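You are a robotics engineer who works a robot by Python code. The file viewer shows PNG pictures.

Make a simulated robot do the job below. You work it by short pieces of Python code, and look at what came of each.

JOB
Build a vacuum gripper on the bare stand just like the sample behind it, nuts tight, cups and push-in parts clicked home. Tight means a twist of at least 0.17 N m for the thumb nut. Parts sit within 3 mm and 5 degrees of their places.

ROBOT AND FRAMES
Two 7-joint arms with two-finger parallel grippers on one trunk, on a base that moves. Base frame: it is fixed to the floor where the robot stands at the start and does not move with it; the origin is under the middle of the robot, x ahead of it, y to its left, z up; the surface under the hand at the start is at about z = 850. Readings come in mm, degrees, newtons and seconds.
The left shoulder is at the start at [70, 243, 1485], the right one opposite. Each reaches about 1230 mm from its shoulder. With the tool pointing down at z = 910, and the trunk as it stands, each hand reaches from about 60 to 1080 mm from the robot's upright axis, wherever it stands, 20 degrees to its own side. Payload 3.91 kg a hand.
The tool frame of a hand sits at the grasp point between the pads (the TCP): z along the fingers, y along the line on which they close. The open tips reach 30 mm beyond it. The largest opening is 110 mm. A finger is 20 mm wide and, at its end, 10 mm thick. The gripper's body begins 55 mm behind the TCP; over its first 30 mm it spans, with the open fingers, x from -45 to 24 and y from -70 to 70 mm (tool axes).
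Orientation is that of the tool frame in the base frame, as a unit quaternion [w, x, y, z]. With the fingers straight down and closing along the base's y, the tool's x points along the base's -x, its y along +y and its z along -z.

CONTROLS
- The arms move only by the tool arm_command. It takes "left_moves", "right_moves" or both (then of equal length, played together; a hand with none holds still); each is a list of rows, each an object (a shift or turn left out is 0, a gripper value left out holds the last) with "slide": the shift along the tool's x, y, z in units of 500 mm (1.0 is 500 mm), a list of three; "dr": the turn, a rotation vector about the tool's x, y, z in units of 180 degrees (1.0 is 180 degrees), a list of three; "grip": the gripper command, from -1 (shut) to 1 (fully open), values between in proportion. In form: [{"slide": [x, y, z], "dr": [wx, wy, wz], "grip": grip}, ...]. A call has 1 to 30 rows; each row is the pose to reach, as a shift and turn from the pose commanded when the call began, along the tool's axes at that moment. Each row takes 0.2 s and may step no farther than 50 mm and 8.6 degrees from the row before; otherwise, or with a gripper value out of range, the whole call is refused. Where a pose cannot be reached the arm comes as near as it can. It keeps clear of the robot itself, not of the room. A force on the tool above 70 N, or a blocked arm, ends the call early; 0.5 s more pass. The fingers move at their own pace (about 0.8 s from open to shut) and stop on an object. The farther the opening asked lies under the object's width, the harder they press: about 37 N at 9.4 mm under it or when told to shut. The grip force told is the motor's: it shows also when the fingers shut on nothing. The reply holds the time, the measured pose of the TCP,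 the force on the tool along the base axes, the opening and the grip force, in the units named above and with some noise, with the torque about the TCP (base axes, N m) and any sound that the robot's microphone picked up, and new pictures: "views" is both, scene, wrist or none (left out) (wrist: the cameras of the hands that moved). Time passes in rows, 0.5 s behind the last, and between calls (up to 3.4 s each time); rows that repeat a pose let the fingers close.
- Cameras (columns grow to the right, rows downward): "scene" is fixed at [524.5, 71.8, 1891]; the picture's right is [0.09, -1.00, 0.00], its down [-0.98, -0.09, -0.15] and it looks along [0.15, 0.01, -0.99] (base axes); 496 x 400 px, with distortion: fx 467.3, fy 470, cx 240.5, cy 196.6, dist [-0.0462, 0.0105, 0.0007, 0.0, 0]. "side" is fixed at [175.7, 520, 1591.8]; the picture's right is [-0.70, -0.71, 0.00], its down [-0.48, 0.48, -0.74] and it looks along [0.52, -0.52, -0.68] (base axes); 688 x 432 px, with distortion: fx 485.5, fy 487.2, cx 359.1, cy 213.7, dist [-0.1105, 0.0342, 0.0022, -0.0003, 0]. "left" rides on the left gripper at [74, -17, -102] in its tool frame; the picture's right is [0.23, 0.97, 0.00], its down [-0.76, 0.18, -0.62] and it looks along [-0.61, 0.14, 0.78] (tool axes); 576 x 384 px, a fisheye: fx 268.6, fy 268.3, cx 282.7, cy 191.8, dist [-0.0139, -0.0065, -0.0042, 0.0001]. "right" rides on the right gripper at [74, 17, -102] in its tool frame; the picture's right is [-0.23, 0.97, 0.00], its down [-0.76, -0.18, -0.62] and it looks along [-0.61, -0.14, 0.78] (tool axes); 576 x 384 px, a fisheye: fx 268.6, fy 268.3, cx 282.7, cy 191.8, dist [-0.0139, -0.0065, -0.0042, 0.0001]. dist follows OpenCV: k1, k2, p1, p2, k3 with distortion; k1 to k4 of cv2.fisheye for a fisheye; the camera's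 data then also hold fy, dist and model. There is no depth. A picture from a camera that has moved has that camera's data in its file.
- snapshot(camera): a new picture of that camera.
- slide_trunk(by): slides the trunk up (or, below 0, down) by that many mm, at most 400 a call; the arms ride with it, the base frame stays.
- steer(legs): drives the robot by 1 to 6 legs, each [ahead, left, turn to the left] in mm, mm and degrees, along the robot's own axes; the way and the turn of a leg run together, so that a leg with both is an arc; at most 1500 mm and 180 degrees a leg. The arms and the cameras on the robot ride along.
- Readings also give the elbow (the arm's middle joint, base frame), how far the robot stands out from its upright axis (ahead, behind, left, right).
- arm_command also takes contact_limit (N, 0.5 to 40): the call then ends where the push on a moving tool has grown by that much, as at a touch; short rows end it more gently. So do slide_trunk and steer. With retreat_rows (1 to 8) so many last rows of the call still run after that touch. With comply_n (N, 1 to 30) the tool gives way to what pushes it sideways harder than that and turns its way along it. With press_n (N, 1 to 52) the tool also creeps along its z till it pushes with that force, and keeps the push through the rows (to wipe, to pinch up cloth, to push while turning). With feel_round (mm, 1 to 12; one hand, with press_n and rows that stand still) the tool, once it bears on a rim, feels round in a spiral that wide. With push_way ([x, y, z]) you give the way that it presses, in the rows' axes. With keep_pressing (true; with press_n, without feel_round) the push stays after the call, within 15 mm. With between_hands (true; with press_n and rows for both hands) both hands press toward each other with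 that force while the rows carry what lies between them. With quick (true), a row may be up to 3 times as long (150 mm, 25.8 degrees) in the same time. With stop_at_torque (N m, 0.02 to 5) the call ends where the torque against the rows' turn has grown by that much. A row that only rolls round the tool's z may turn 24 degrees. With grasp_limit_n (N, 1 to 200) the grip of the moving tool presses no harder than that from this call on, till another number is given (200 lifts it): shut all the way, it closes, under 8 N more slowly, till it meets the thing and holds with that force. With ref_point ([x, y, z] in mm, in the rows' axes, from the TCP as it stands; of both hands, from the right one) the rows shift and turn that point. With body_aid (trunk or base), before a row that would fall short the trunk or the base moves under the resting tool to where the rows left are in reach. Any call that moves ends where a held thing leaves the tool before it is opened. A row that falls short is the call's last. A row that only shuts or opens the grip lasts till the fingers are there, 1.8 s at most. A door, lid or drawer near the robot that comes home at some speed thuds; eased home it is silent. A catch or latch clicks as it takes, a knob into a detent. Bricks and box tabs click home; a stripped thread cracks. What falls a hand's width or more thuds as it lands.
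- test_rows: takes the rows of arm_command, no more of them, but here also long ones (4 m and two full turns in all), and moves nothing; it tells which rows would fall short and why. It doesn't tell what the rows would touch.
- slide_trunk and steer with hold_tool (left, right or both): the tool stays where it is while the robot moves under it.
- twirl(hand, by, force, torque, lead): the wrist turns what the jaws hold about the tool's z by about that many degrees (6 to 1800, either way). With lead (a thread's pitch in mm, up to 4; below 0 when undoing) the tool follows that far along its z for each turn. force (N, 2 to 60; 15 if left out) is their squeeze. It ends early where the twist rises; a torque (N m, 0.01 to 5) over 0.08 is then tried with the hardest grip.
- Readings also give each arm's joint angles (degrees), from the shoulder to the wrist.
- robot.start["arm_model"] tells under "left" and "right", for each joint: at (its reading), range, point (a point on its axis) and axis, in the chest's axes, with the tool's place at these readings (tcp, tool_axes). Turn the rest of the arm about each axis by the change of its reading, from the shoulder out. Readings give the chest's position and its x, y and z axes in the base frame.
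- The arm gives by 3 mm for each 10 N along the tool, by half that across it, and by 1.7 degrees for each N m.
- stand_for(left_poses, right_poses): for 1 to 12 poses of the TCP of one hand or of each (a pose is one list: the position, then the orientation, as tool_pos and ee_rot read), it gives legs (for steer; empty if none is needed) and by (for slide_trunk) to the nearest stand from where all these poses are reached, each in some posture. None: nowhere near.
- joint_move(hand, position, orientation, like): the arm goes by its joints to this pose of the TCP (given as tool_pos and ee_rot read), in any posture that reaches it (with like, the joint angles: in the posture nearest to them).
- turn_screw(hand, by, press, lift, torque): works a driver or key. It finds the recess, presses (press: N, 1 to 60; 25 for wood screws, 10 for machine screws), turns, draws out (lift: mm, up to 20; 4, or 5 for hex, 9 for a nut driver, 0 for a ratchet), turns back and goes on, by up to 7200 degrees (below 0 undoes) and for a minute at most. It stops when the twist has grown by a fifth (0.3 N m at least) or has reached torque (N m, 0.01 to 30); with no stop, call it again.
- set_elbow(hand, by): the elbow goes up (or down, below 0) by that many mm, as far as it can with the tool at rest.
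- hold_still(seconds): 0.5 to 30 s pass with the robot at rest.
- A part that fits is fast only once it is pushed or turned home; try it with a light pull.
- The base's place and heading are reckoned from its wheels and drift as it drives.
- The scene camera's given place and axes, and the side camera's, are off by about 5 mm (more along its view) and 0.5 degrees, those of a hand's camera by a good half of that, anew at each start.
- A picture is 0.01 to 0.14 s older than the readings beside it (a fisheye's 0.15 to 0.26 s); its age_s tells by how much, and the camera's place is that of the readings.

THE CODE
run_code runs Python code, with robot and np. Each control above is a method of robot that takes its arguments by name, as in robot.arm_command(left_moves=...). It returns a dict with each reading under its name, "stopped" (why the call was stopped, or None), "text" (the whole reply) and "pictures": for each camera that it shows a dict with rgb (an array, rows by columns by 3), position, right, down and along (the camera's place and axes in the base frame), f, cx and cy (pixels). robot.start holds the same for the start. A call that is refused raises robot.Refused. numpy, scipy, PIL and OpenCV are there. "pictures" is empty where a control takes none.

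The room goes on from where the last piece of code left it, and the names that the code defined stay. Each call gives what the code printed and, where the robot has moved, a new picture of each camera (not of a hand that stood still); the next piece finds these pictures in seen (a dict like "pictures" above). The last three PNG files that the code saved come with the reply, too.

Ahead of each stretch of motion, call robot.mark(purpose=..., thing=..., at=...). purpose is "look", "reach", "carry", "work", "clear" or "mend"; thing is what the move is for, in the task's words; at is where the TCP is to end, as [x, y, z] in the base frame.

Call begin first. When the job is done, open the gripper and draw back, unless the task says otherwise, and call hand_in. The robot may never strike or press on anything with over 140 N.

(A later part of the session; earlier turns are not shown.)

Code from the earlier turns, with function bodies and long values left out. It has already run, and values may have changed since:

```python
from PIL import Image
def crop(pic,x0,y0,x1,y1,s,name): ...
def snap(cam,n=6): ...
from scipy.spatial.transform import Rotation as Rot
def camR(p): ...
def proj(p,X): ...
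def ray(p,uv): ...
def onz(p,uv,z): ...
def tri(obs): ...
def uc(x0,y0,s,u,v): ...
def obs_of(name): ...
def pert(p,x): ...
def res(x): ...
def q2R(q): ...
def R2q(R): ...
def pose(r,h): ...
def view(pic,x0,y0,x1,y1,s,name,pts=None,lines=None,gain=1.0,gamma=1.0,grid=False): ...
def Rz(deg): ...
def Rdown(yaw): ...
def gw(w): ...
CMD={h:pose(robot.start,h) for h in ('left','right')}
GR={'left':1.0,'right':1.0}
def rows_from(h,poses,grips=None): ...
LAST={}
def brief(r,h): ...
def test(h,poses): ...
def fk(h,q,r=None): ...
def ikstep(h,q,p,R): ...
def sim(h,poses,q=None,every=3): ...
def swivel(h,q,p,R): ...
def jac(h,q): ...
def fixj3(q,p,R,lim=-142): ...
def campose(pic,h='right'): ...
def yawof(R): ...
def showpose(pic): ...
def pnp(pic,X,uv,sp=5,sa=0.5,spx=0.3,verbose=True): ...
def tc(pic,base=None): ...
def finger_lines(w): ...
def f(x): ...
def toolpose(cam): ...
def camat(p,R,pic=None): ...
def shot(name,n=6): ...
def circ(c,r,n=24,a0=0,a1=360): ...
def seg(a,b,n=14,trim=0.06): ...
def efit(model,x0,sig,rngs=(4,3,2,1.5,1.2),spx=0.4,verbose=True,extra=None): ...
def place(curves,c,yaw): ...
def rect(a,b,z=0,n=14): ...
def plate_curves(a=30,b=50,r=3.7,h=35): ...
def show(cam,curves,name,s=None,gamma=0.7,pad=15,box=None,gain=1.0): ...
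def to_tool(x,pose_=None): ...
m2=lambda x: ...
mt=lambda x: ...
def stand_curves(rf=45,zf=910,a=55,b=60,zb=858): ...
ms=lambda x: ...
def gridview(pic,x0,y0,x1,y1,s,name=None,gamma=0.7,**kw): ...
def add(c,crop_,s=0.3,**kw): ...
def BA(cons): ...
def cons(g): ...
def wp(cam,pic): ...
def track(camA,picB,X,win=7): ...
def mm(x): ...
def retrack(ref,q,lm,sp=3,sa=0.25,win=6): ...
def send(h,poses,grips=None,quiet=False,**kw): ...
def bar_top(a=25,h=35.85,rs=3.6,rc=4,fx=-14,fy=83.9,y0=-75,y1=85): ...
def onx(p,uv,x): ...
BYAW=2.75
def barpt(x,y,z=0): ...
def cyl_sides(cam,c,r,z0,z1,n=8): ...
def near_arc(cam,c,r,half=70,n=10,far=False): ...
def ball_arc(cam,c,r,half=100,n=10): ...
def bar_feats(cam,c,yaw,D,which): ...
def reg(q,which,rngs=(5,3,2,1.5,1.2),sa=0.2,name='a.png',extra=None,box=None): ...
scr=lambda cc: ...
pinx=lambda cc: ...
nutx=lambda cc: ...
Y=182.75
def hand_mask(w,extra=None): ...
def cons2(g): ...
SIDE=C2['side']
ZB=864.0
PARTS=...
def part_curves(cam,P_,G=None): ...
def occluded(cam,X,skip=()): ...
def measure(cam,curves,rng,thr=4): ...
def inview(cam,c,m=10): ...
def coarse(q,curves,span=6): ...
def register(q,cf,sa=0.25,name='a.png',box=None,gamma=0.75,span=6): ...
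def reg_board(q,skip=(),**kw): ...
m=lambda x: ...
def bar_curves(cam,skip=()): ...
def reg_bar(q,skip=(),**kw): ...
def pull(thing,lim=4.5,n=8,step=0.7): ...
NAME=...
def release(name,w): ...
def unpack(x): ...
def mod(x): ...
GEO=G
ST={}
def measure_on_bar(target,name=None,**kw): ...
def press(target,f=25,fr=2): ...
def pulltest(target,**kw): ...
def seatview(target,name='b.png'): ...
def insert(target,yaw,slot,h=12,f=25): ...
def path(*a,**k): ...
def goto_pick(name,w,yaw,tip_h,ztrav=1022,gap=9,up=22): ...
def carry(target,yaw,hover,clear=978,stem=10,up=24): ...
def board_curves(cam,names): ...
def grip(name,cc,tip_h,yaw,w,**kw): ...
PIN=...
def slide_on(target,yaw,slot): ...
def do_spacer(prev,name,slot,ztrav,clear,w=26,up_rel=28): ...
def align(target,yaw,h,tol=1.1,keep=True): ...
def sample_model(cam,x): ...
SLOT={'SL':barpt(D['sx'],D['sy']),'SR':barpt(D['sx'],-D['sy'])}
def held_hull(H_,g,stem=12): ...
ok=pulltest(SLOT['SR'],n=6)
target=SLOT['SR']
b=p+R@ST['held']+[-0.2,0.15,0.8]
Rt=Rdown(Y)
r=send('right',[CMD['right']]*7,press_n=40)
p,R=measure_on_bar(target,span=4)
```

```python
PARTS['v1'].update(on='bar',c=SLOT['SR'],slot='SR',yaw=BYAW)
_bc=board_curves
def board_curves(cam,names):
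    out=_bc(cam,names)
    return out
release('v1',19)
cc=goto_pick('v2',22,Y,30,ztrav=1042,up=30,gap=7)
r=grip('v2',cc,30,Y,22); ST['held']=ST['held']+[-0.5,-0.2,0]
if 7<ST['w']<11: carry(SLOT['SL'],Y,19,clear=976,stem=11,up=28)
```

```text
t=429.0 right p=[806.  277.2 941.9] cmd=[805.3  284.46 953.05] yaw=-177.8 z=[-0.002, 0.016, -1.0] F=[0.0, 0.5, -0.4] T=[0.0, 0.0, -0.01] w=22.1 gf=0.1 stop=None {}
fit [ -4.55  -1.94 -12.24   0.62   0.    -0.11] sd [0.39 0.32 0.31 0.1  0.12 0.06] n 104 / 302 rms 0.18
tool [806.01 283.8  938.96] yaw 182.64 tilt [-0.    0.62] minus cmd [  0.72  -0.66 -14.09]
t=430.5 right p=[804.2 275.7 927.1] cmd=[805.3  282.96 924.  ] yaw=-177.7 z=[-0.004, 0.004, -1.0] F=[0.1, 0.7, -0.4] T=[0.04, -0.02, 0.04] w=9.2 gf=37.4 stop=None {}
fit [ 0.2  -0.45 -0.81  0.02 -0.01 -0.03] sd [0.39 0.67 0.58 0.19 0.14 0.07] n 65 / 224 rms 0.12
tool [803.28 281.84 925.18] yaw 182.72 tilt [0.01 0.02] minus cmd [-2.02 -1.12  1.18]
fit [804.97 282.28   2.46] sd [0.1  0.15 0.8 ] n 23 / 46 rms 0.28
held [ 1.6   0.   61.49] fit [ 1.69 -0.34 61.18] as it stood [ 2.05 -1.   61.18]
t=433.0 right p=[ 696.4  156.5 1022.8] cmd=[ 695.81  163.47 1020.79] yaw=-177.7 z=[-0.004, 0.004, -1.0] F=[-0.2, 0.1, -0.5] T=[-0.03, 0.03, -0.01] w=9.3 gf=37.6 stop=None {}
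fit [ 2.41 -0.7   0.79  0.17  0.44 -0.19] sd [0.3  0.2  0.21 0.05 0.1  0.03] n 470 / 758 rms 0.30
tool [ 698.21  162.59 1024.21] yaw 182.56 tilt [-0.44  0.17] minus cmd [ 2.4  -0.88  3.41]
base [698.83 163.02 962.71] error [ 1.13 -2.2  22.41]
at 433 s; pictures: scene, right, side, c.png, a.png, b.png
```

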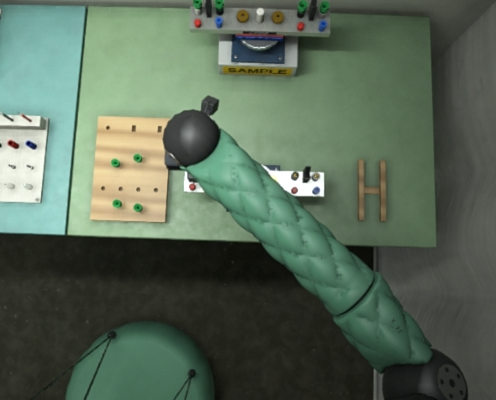

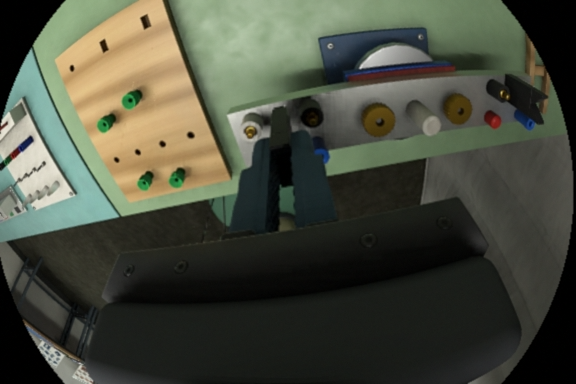

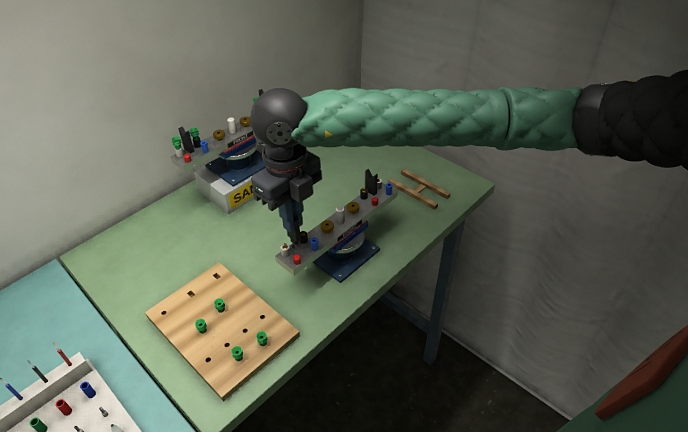

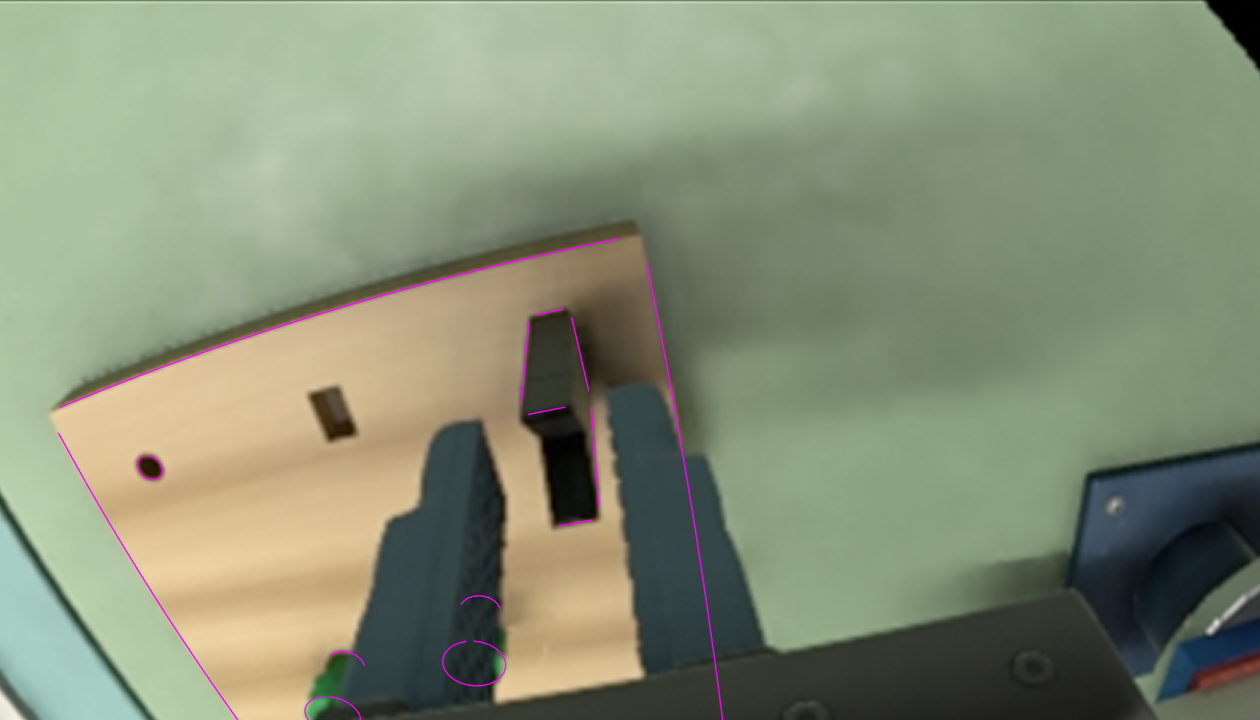

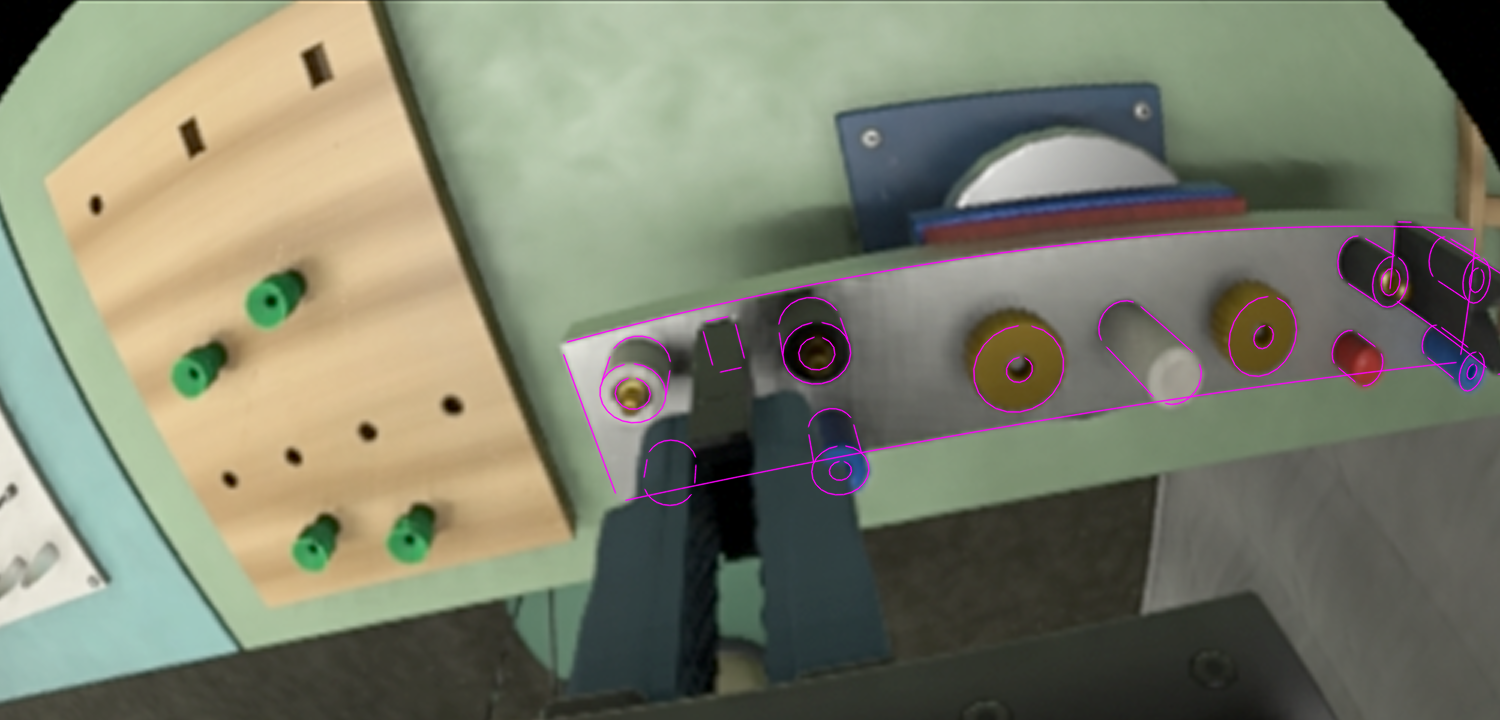

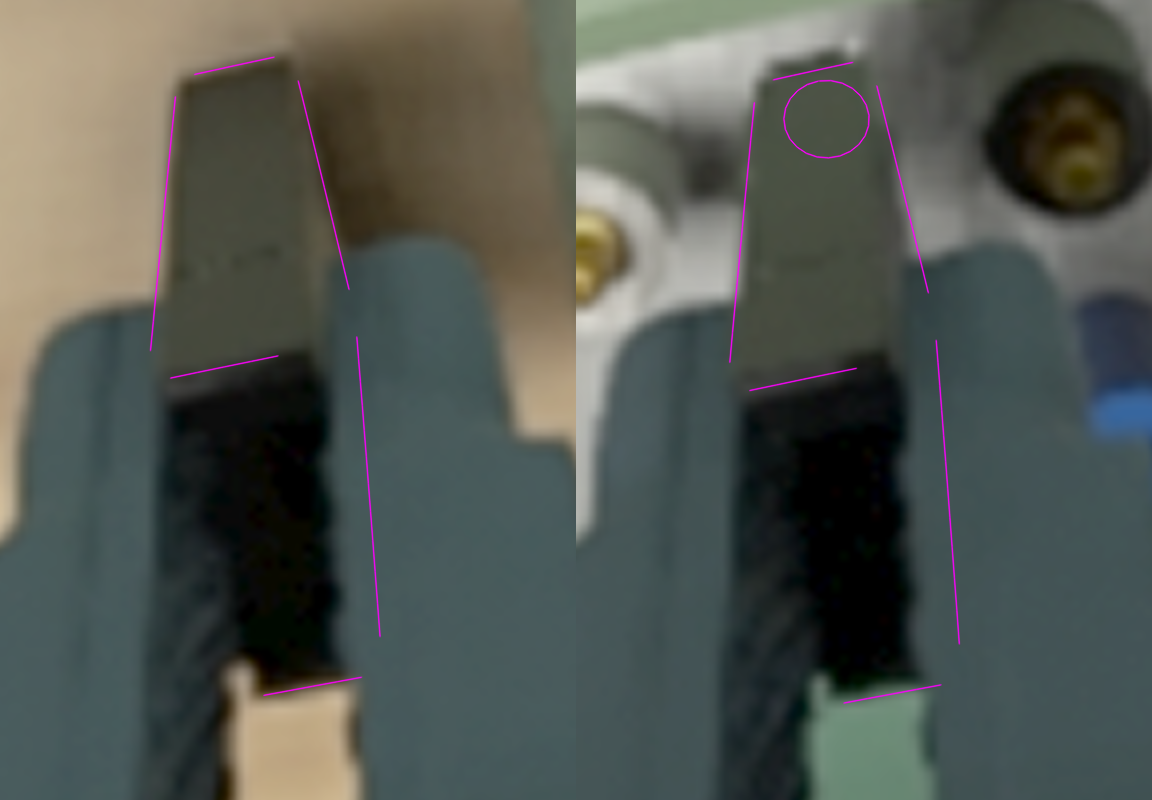

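```python
cc=ST['cc']; cc['mask']=hand_mask(9); PARTS['v1']['on']='hand'
def mv(x):
    cv=part_curves(cc,PARTS['v1']); c=PARTS['v1']['c']; Rr=Rot.from_euler('xy',x[3:5],degrees=True).as_matrix()
    return [(cc,[(k_-c)@Rr.T+c+x[:3] for k_ in cv])]
x=efit(mv,np.zeros(5),[0.3,0.2,2,1.5,1.5],rngs=(2.5,1.5,1.2)); PARTS['v1']['on']='bar'
view(cc,470,55,566,145,11,'a.png',gamma=0.5,lines=part_curves(cc,PARTS['v1']))
sd=wp(SIDE,snap('side',8))
L=[]
for n in ('v1','whtA','blkB','blu2','red2','nutR','peg'): L+=part_curves(sd,PARTS[n])
a=view(sd,330,160,405,230,9,None,gamma=0.6,lines=L); b=view(sd,330,160,405,230,9,None,gamma=0.6); Image.fromarray(np.hstack([a,b])).save('b.png')
```

```text
fit [-0.03  0.05  0.39 -0.99  0.39] sd [0.14 0.19 0.37 0.89 0.31] n 37 / 46 rms 0.20
at 433 s; pictures: a.png, b.png
```

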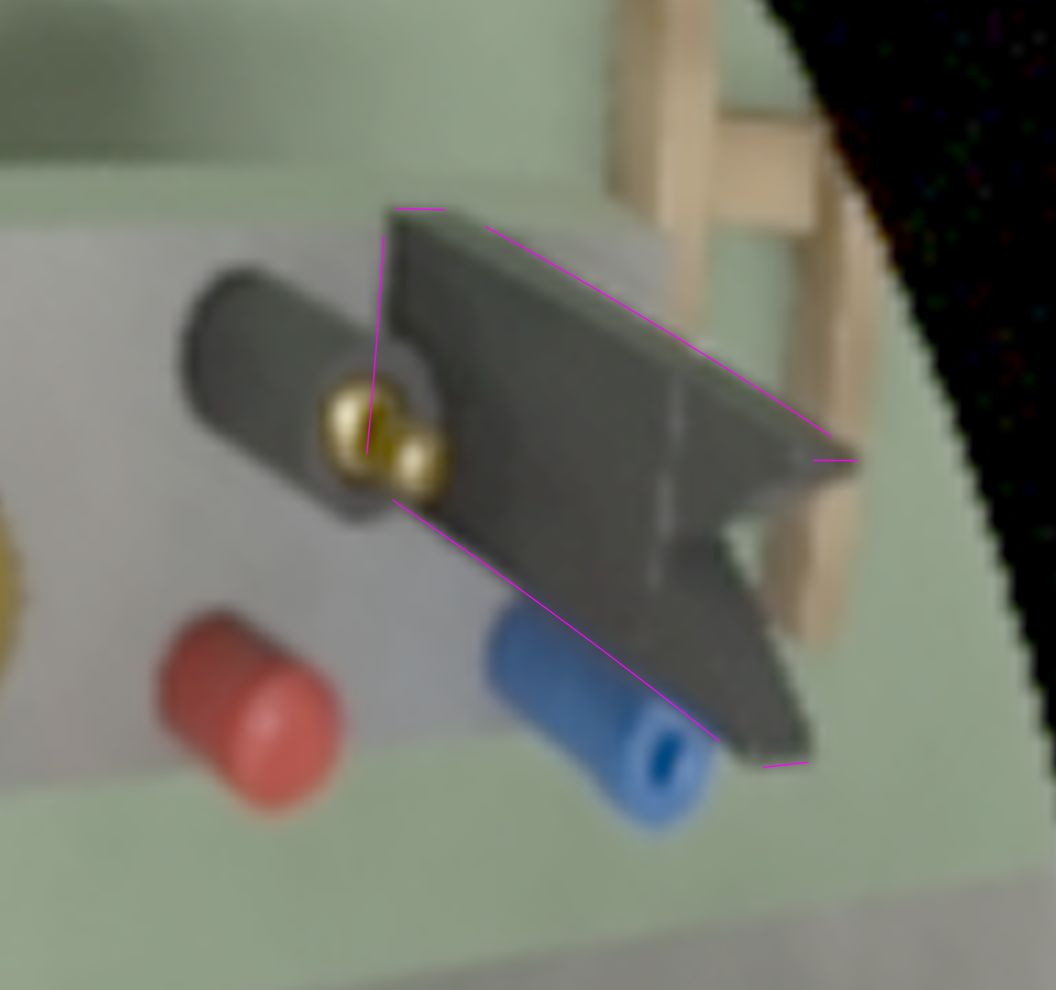

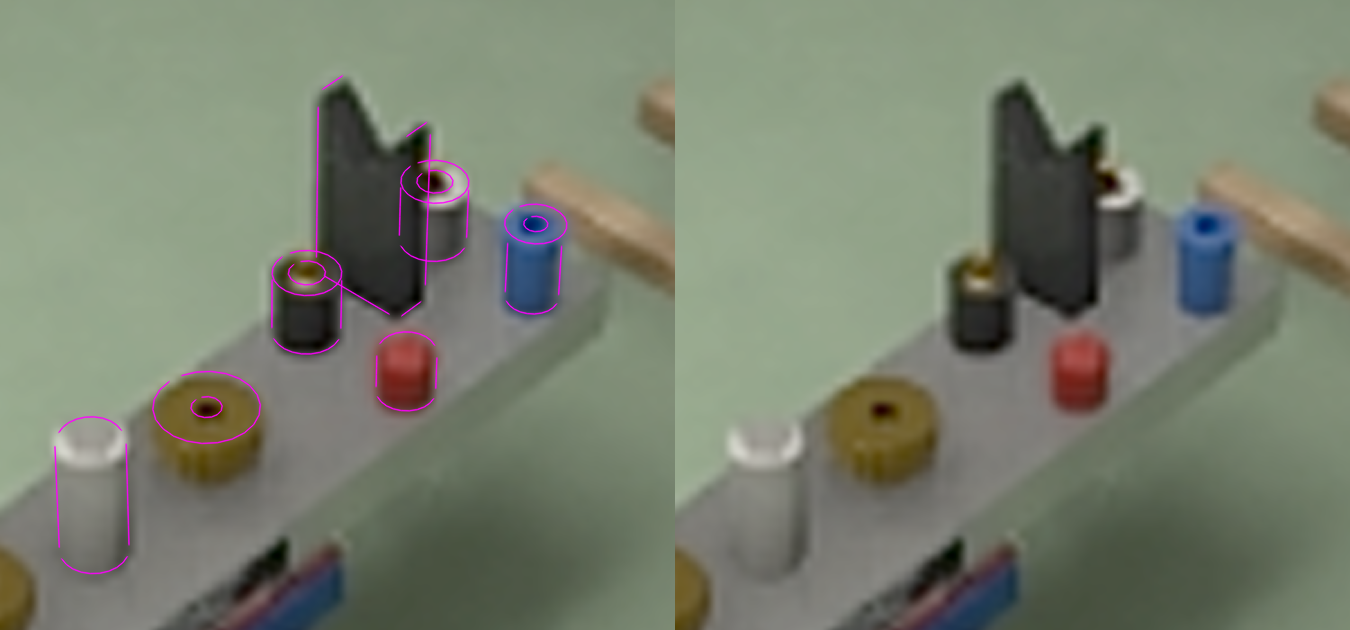

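```python
target=SLOT['SL']
align(target,Y,13.5,keep=True); r=press(target,25); seatview(target)
```

```text
t=433.7 right p=[ 694.9  159.7 1014.9] cmd=[ 697.09  164.79 1015.3 ] yaw=-177.7 z=[-0.004, 0.004, -1.0] F=[-0.4, 0.3, -0.4] T=[0.02, -0.02, 0.04] w=9.3 gf=37.3 stop=None {}
fit [-0.27  0.15 -0.6  -0.07  0.02 -0.02] sd [0.28 0.17 0.2  0.05 0.09 0.02] n 469 / 758 rms 0.31
tool [ 696.03  164.85 1014.71] yaw 182.54 tilt [-0.46  0.11] minus cmd [-1.05  0.06 -0.59]
base [696.63 165.21 953.21] error [-1.07 -0.01 12.91]
t=443.4 right p=[ 697.   159.4 1003.8] cmd=[ 696.03  164.85 1002.2 ] yaw=-176.9 z=[-0.04, 0.005, -0.999] F=[-2.4, 0.0, 1.3] T=[0.0, 0.09, -0.02] w=9.3 gf=37.8 stop=stopped in row 2 (right hand): it sank and bears again, or is held from two sides; the commanded pose is now the measured one {}
   | the right tool went since the first touch: [2.5, -0.6, 0.4]
fit [ 1.85  0.48 -4.55  0.06  1.58  0.81] sd [0.26 0.17 0.21 0.05 0.09 0.03] n 421 / 758 rms 0.31
tool [ 698.34  164.85 1001.79] yaw 183.35 tilt [-2.04  0.15] minus cmd [ 2.31 -0.   -0.41]
base [697.24 165.27 940.3 ] error [-0.46  0.05 -0.  ]
at 443 s; pictures: scene, right, side, b.png
```

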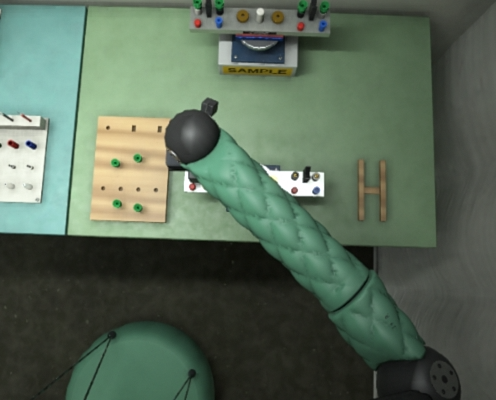

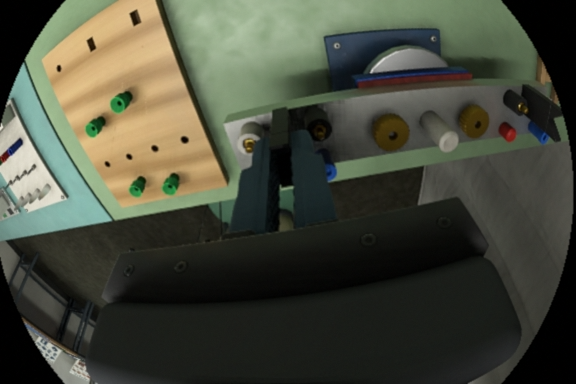

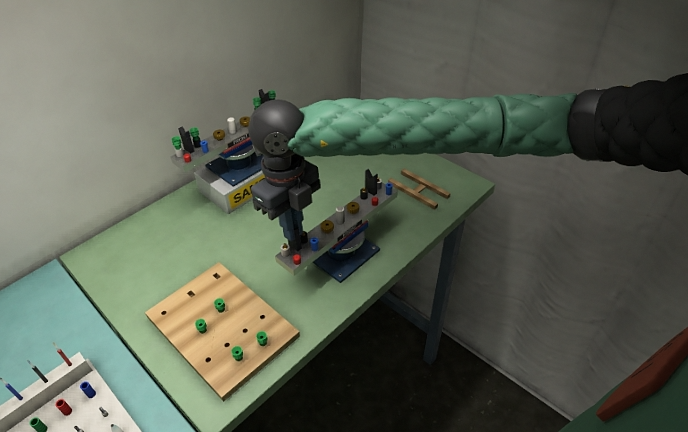

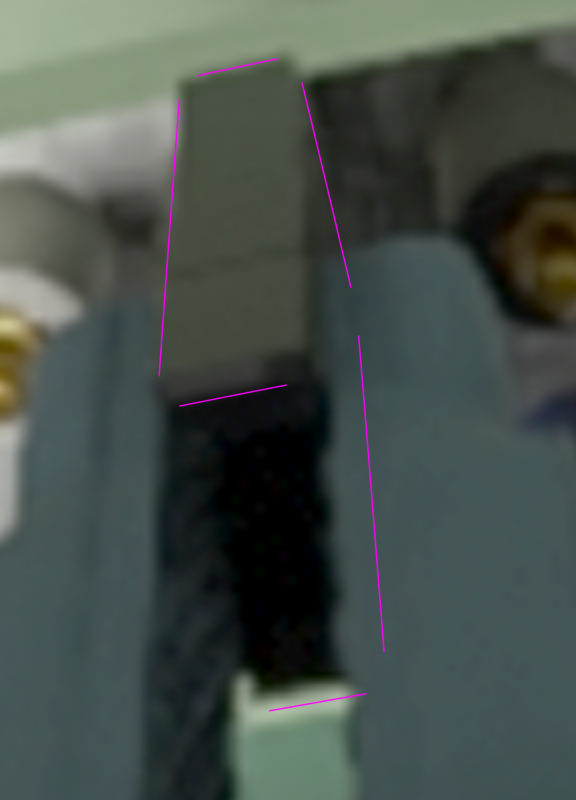

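```python
p,R=CMD['right']; b=p+R@ST['held']+[0.3,0,0.1]; Rt=Rdown(Y)
robot.mark(purpose='carry',thing='black V-block',at=list(map(float,b-Rt@ST['held'])))
r=send('right',[((p+b-Rt@ST['held'])/2,R@Rot.from_rotvec(Rot.from_matrix(R.T@Rt).as_rotvec()/2).as_matrix()),(b-Rt@ST['held'],Rt)])
VS0={'v1':(np.array([802.37,342.7,ZB]),2.7),'v2':(np.array([805.3,282.96,ZB]),2.7)}
PARTS['v2'].update(on='bar',c=SLOT['SL'],slot='SL',yaw=BYAW)
def board_curves(cam,names):
    out=_bc(cam,names)
    for c,yw in VS0.values():
        if inview(cam,c): out+=place([seg(a[0],a[-1],6,0.12) for a in rect(7.5,4.5)],c,yw)
    return out
YC=Y+90
def goto_pick(name,w,yaw,tip_h,ztrav=1022,gap=9,up=22,span=(0.12,0.85)):
    P_=PARTS[name]; g=GEO[P_['t']]; p,R=CMD['right']; c=P_['c']
    robot.mark(purpose='reach',thing=NAME[P_['t']],at=[float(c[0]),float(c[1]),ZB+tip_h+30])
    e=np.array([c[0],c[1]+1.0,ZB+g['H']+gap+30]); zt=max(ztrav,p[2]+up+8)
    ps,u=path('right',[np.r_[p[:2],zt],np.r_[e[:2],max(e[2]+50,zt-8)],e],Rdown(yaw),vmax=40,acc=12,rad=[max(8,zt-p[2]-up),48],rot_span=span,wmax=8.4)
    w0=(GR['right']+1)*55
    r=send('right',ps,grips=[gw(w0 if a<0.2 else w) for a in u])
    q=shot(name+'_h'); q['mask']=hand_mask(w); cc=reg_board(q,name='c.png')
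    return cc
release('v2',19)
cc=goto_pick('cup2',29,YC,7,ztrav=1046,up=30,span=(0.12,0.92)); print(LAST['r']['right_joint angles'],LAST['r']['right_elbow'])
```

```text
t=444.1 right p=[ 695.9  159.1 1001.4] cmd=[ 696.45  165.02 1001.89] yaw=-177.4 z=[-0.004, 0.006, -1.0] F=[-0.4, 0.0, 0.9] T=[-0.05, 0.07, -0.01] w=9.3 gf=37.6 stop=None {}
t=448.2 right p=[729.8 316.2 926.3] cmd=[730.53 321.98 925.2 ] yaw=-87.9 z=[-0.003, -0.0, -1.0] F=[1.3, 0.0, 0.7] T=[0.02, -0.02, 0.02] w=29.1 gf=0.0 stop=None {}
fit [-0.99 -0.96  0.5   0.02 -0.19 -0.13] sd [0.14 0.19 0.1  0.06 0.04 0.03] n 279 / 376 rms 0.27
tool [731.22 321.09 927.63] yaw 272.62 tilt [0.19 0.02] minus cmd [ 0.69 -0.9   2.43]
[51.9, 31.7, -77.8, 93.8, -122.7, 83.0, -31.9] [448.7, -99.8, 1197.5]
at 448 s; pictures: scene, right, side, c.png
```

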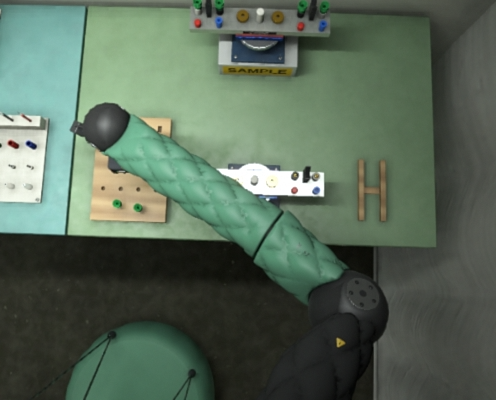

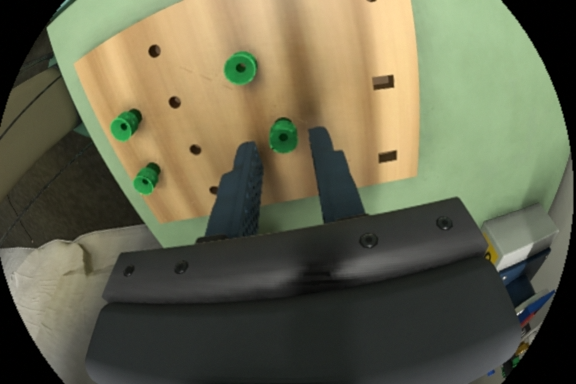

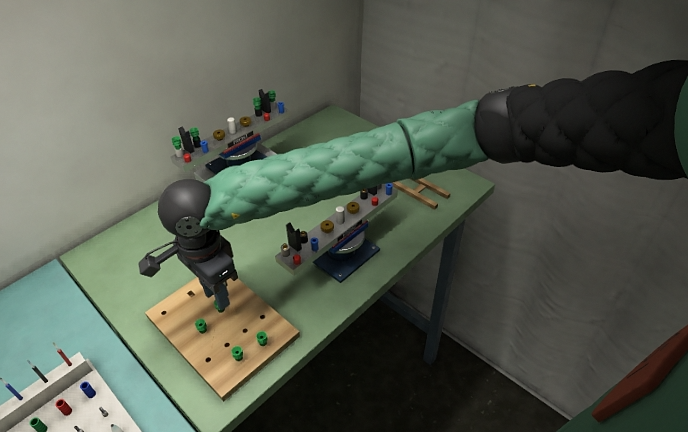

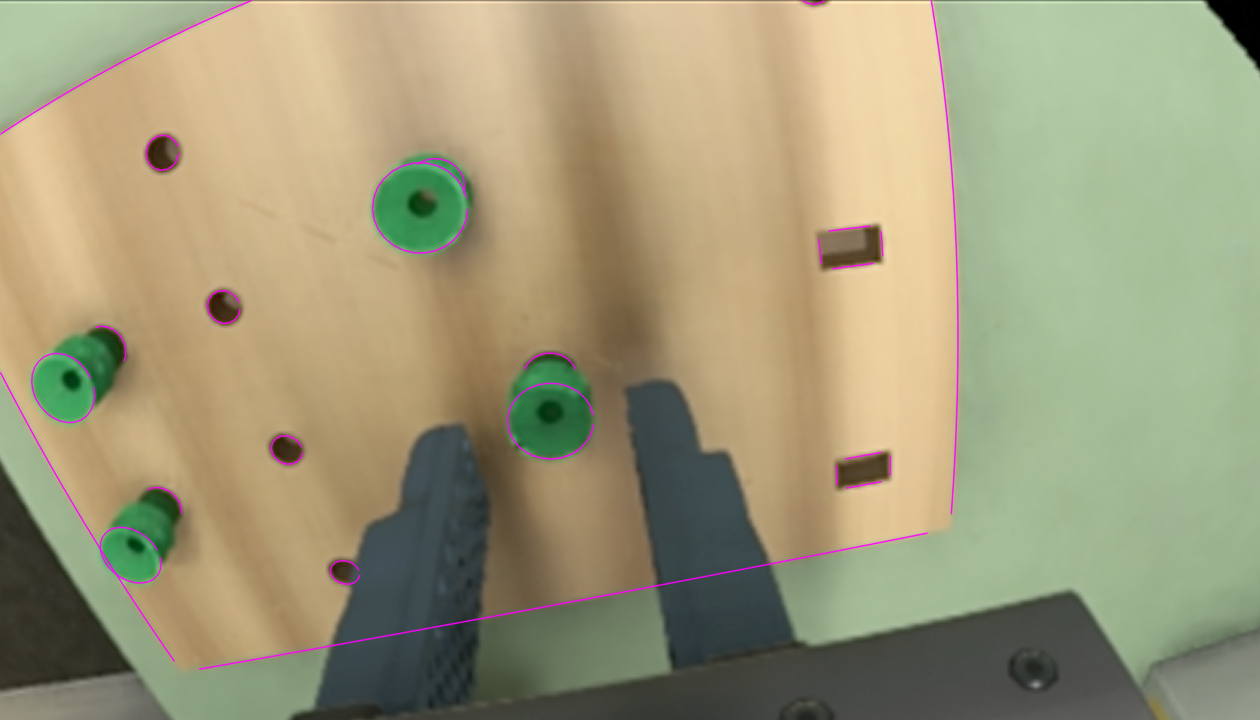

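```python
CUPT={k_:v+[0,0,17.5] for k_,v in PIN.items()}
r=grip('cup2',cc,7,YC,29)
if 13<ST['w']<20: carry(CUPT['P4'],YC,16,clear=1003,stem=0,up=75)
```

```text
t=449.8 right p=[729.5 316.3 899.1] cmd=[730.53 320.98 901.  ] yaw=-87.2 z=[-0.006, -0.0, -1.0] F=[-0.7, -0.5, 0.7] T=[0.0, -0.01, -0.01] w=16.3 gf=37.0 stop=None {}
fit [-0.56  0.03 -2.05 -0.02 -0.01  0.31] sd [0.12 0.14 0.08 0.06 0.03 0.02] n 247 / 340 rms 0.29
tool [729.65 320.16 896.98] yaw 273.06 tilt [ 0.01 -0.02] minus cmd [-0.88 -0.82 -4.02]
fit [729.57 320.75] sd [0.12 0.09] n 20 / 36 rms 0.34
held [ 0.45  0.14 33.29] fit [ 0.6  -0.05 32.98] as it stood [ 0.79  0.91 32.98]
t=454.5 right p=[ 705.8  -75.5 1009.9] cmd=[ 708.    -70.21 1007.09] yaw=-87.8 z=[-0.004, 0.001, -1.0] F=[-0.3, 0.8, 0.4] T=[0.01, 0.01, 0.01] w=16.3 gf=37.2 stop=None {}
fit [ 0.79  0.98 -1.79 -0.22  0.43 -0.08] sd [0.32 0.43 0.25 0.15 0.11 0.06] n 199 / 460 rms 0.30
tool [ 709.39  -68.12 1007.69] yaw 272.67 tilt [-0.43 -0.22] minus cmd [1.39 2.09 0.6 ]
base [709.26 -67.79 974.39] error [ 0.34  0.46 16.59]
at 454 s; pictures: scene, right, side, a.png, b.png
```

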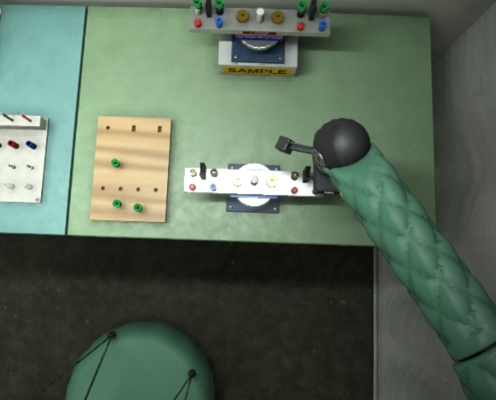

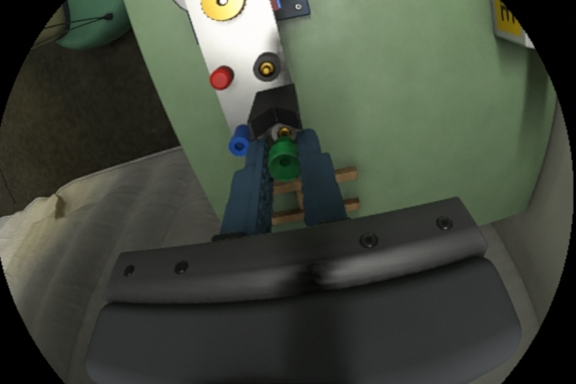

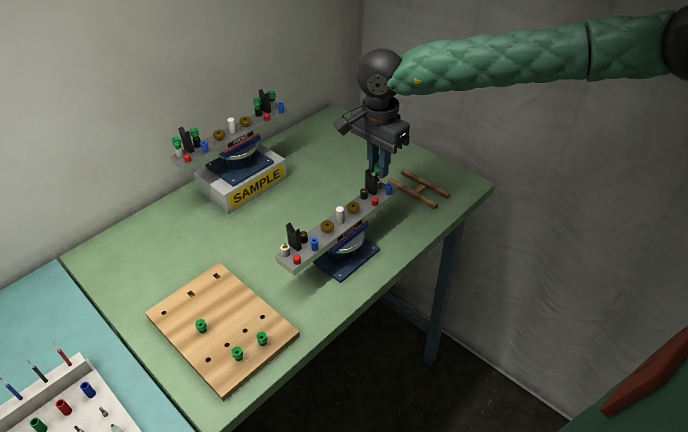

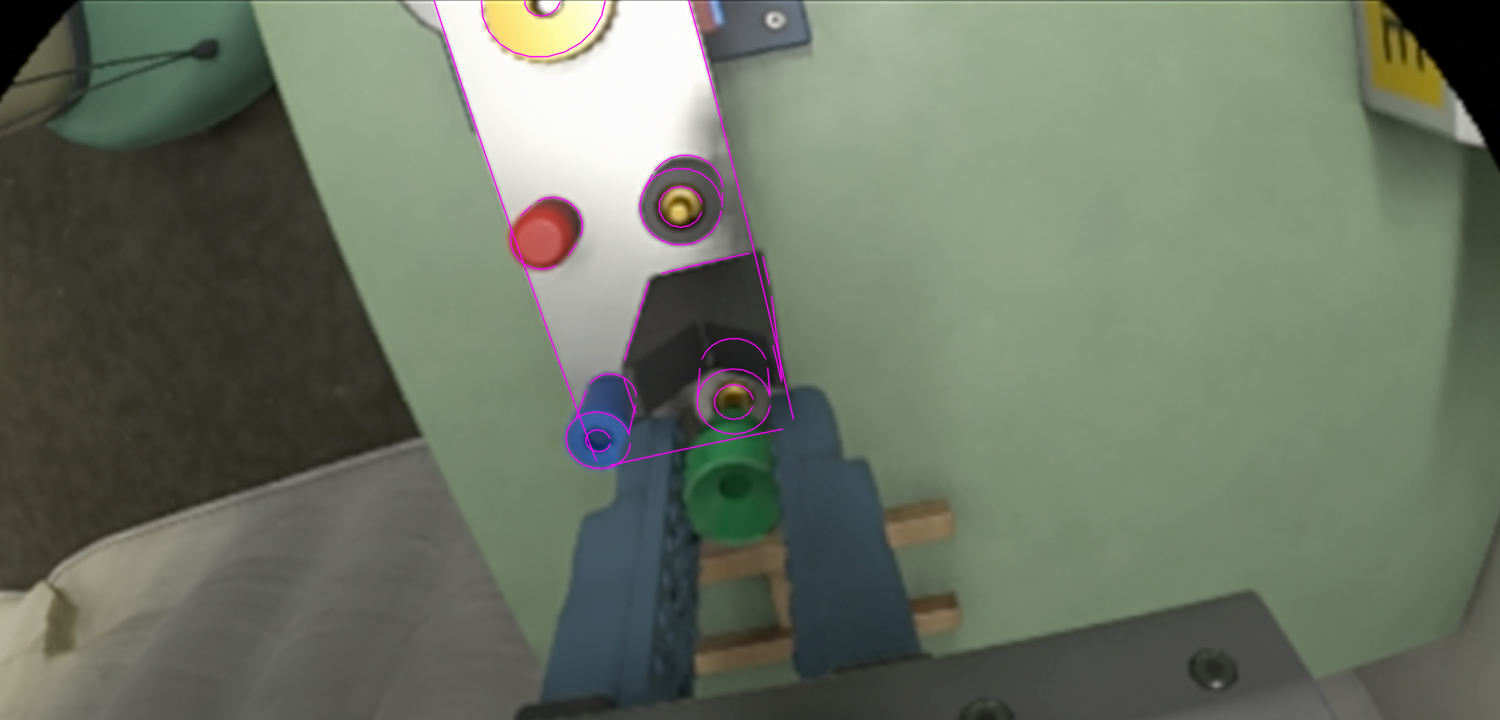

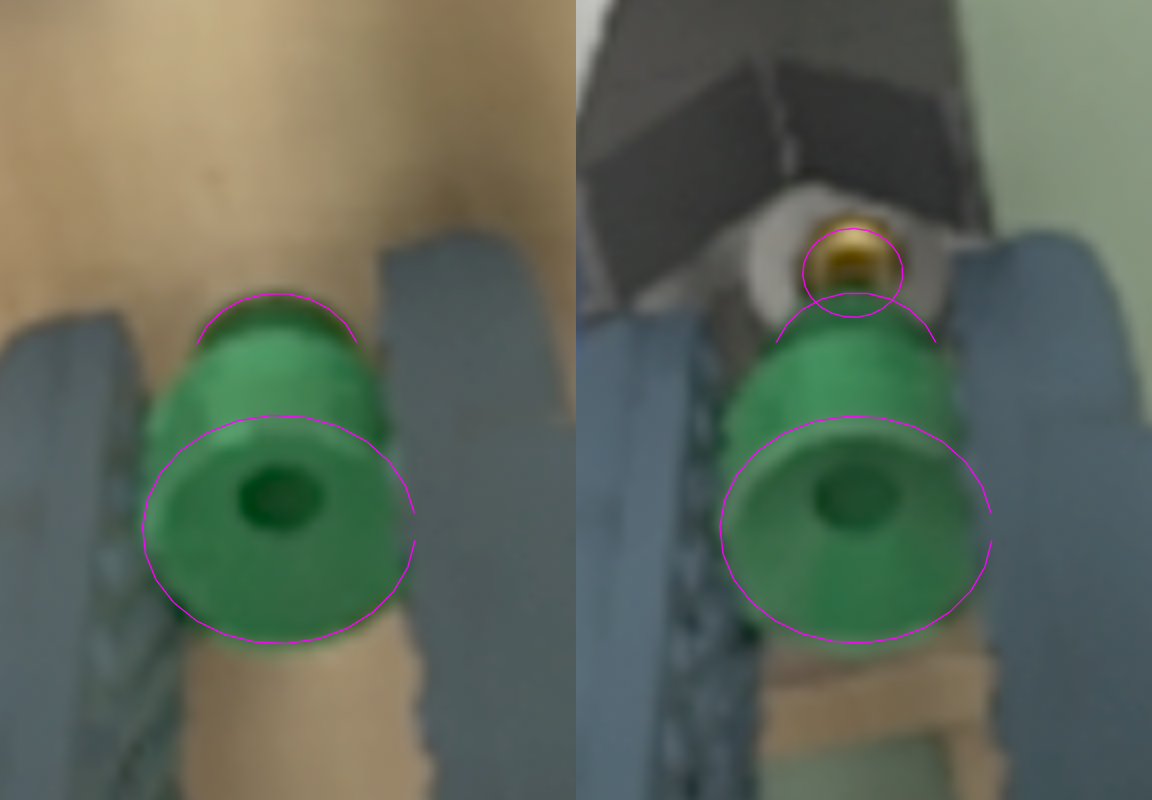

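```python
cc=ST['cc']
L=[circ(PIN['P4']+[0,0,17.4],7.84,36,0,359),circ(PIN['P4']+[0,0,17.4],3.75,24,0,359),circ(PIN['P3']+[0,0,17.4],7.84,36,0,359),circ(PIN['P3']+[0,0,17.4],3.75,24,0,359),ball_arc(cc,PIN['P3']+[0,0,23.1],2.66,180,20),ball_arc(cc,PIN['P4']+[0,0,23.1],2.66,180,20)]+part_curves(cc,PARTS['v1'])
a=view(cc,235,48,310,158,9,None,gamma=0.55,lines=L); b=view(cc,235,48,310,158,9,None,gamma=0.55); Image.fromarray(np.hstack([a,b])).save('a.png')
```

```text
at 454 s; pictures: a.png
```

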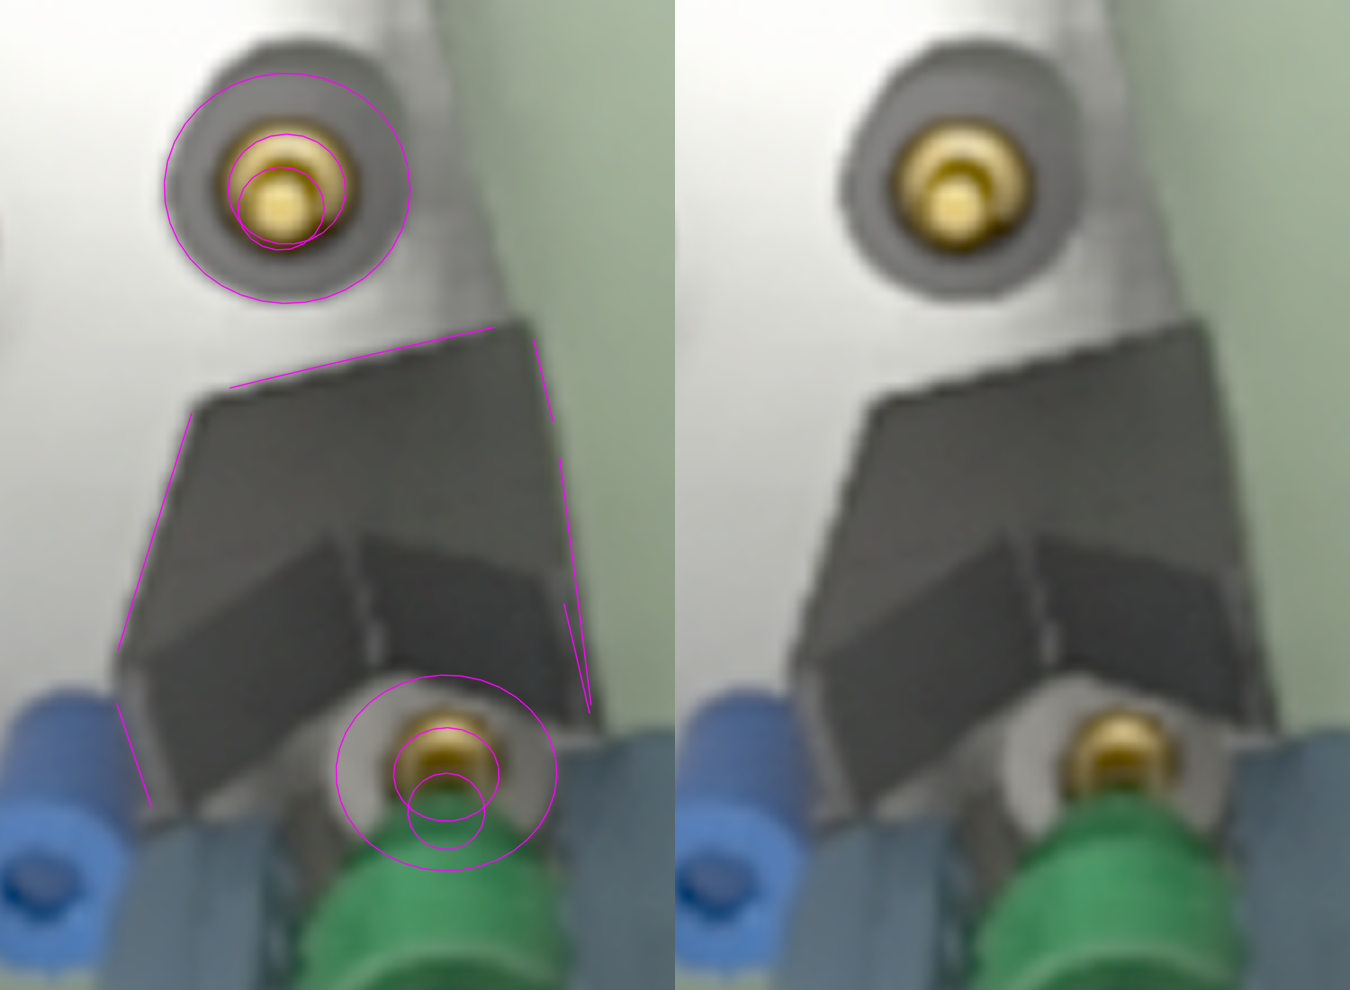

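```python
target=CUPT['P4']
r=press(target,25)
ok='snap' in str(r.get('heard')) and ST['err'][2]<2 and pulltest(target)
seatview(target); print(ok)
```

```text
t=457.2 right p=[705.6 -75.5 993.5] cmd=[709.39 -68.12 991.9 ] yaw=-87.8 z=[-0.001, 0.001, -1.0] F=[-2.9, 3.5, 0.2] T=[0.0, -0.04, 0.01] w=16.3 gf=36.9 stop=stopped in row 2 (right hand): it sank and bears again, or is held from two sides; the commanded pose is now the measured one {'heard': 'snap'}
   | the right tool went since the first touch: [-0.2, -0.4, -0.8]
   | heard: snap
fit [ 0.17 -0.14 -3.5  -0.32  0.28  0.05] sd [0.3  0.35 0.25 0.13 0.12 0.06] n 179 / 460 rms 0.29
tool [709.62 -68.35 990.89] yaw 272.71 tilt [-0.71 -0.54] minus cmd [ 0.23 -0.23 -1.01]
base [709.33 -68.2  957.6 ] error [ 0.41  0.05 -0.2 ]
t=458.7 right p=[705.5 -75.5 993.5] cmd=[709.62 -68.35 991.88] yaw=-87.8 z=[-0.001, 0.001, -1.0] F=[-0.6, 0.0, 0.7] T=[0.04, -0.06, -0.03] w=16.3 gf=37.0 stop=stopped in row 5 (right hand): the force on the tool changed by as much as was asked; the commanded pose now lies on the row's line, as far along as the tool got {}
stopped in row 5 (right hand): the force on the tool changed by as much as was asked; the commanded pose now lies on the row's line, as far along as the tool got
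fit [-0.28  0.57 -1.26 -0.12  0.12  0.03] sd [0.3  0.35 0.24 0.13 0.11 0.06] n 187 / 460 rms 0.29
tool [709.66 -68.25 990.81] yaw 272.75 tilt [-0.83 -0.66] minus cmd [ 0.05  0.1  -1.07]
base [709.31 -68.17 957.52] error [ 0.39  0.08 -0.28]
HOLDS
True
at 459 s; pictures: scene, right, side, b.png
```

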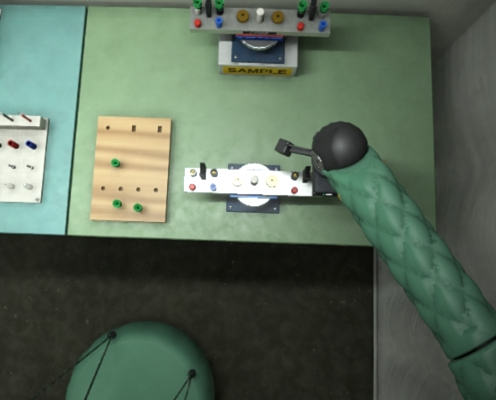

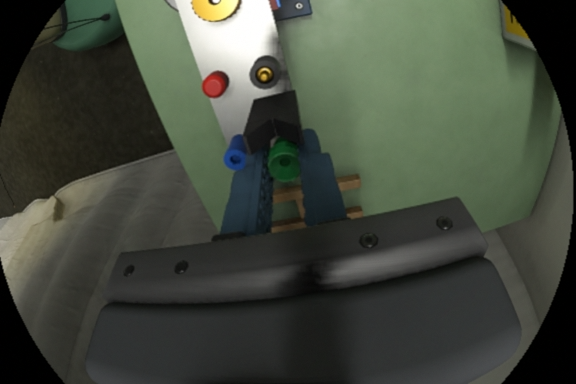

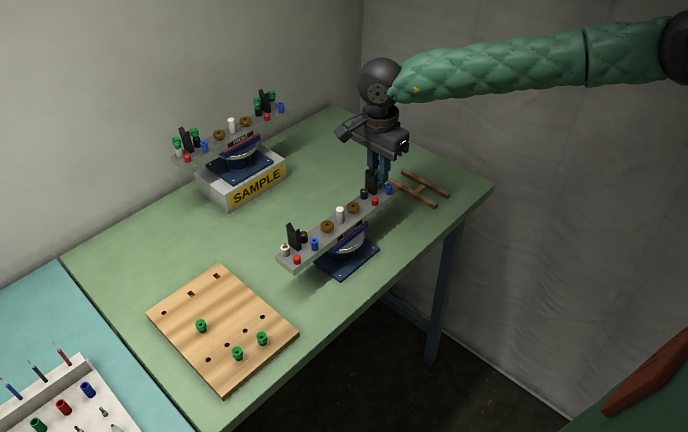

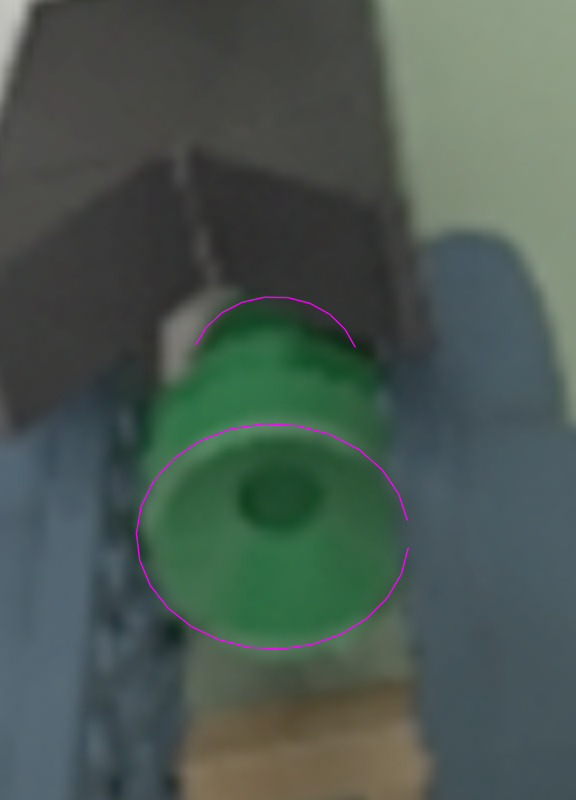

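```python
PARTS['cup2'].update(on='bar',c=target,slot='C4')
def soften_tilt():
    p,R=CMD['right']; Rt=Rdown(yawof(R)); CMD['right']=(p,Rt@Rot.from_rotvec(Rot.from_matrix(Rt.T@R).as_rotvec()*0.55).as_matrix())
def do_cup(prev,name,slot,clear=1003):
    soften_tilt(); release(prev,23)
    cc=goto_pick(name,29,YC,8,ztrav=1050,up=44)
    r=grip(name,cc,8,YC,29)
    if 13<ST['w']<20: carry(CUPT[slot],YC,16,clear=clear,stem=0,up=75)
def seat_cup(slot):
    target=CUPT[slot]
    if np.hypot(*ST['err'][:2])>0.8: align(target,YC,11,tol=1.2)
    r=press(target,25)
    ok='snap' in str(r.get('heard')) and ST['err'][2]<2 and pulltest(target)
    seatview(target,'c.png'); print('SEATED',ok)
    if ok: PARTS[ST['name']].update(on='bar',c=target,slot='C'+slot[1])
    return ok
do_cup('cup2','cup1','P3')
```

```text
t=463.8 right p=[716.7 364.6 929.3] cmd=[715.6  370.85 925.2 ] yaw=-87.7 z=[0.007, 0.004, -1.0] F=[0.4, 0.1, 1.1] T=[0.0, -0.05, 0.0] w=29.3 gf=0.1 stop=None {}
fit [-2.75 -1.32 -0.35  0.21 -0.61 -0.14] sd [0.23 0.22 0.15 0.08 0.05 0.03] n 231 / 340 rms 0.28
tool [716.78 369.94 926.45] yaw 272.61 tilt [0.61 0.21] minus cmd [ 1.18 -0.91  1.25]
t=465.4 right p=[715.2 364.4 904.8] cmd=[715.6  369.85 902.  ] yaw=-87.9 z=[-0.009, 0.003, -1.0] F=[0.5, 0.1, 0.5] T=[0.01, 0.01, 0.0] w=16.3 gf=37.2 stop=None {}
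fit [ 0.95 -0.02  0.6   0.08  0.09 -0.13] sd [0.24 0.22 0.15 0.09 0.06 0.03] n 180 / 304 rms 0.27
tool [714.7  367.75 902.52] yaw 272.62 tilt [-0.09  0.08] minus cmd [-0.9  -2.1   0.52]
fit [714.41 369.24] sd [0.12 0.09] n 20 / 36 rms 0.36
held [ 1.42  0.09 38.84] fit [ 1.45 -0.16 38.52] as it stood [ 2.    1.05 38.52]
t=470.4 right p=[ 705.   -32.  1013.8] cmd=[ 705.99  -27.21 1012.64] yaw=-87.9 z=[-0.009, 0.003, -1.0] F=[0.9, 0.9, 0.1] T=[-0.02, 0.01, -0.01] w=16.3 gf=37.4 stop=None {}
fit [-1.02  1.17 -2.13 -0.27  0.05  0.03] sd [0.4  0.46 0.26 0.15 0.13 0.06] n 167 / 528 rms 0.31
tool [ 707.9   -25.05 1012.88] yaw 272.78 tilt [-0.05 -0.27] minus cmd [1.92 2.16 0.24]
base [707.89 -23.81 974.04] error [ 1.08  0.48 16.24]
at 470 s; pictures: scene, right, side, c.png, a.png, b.png
```

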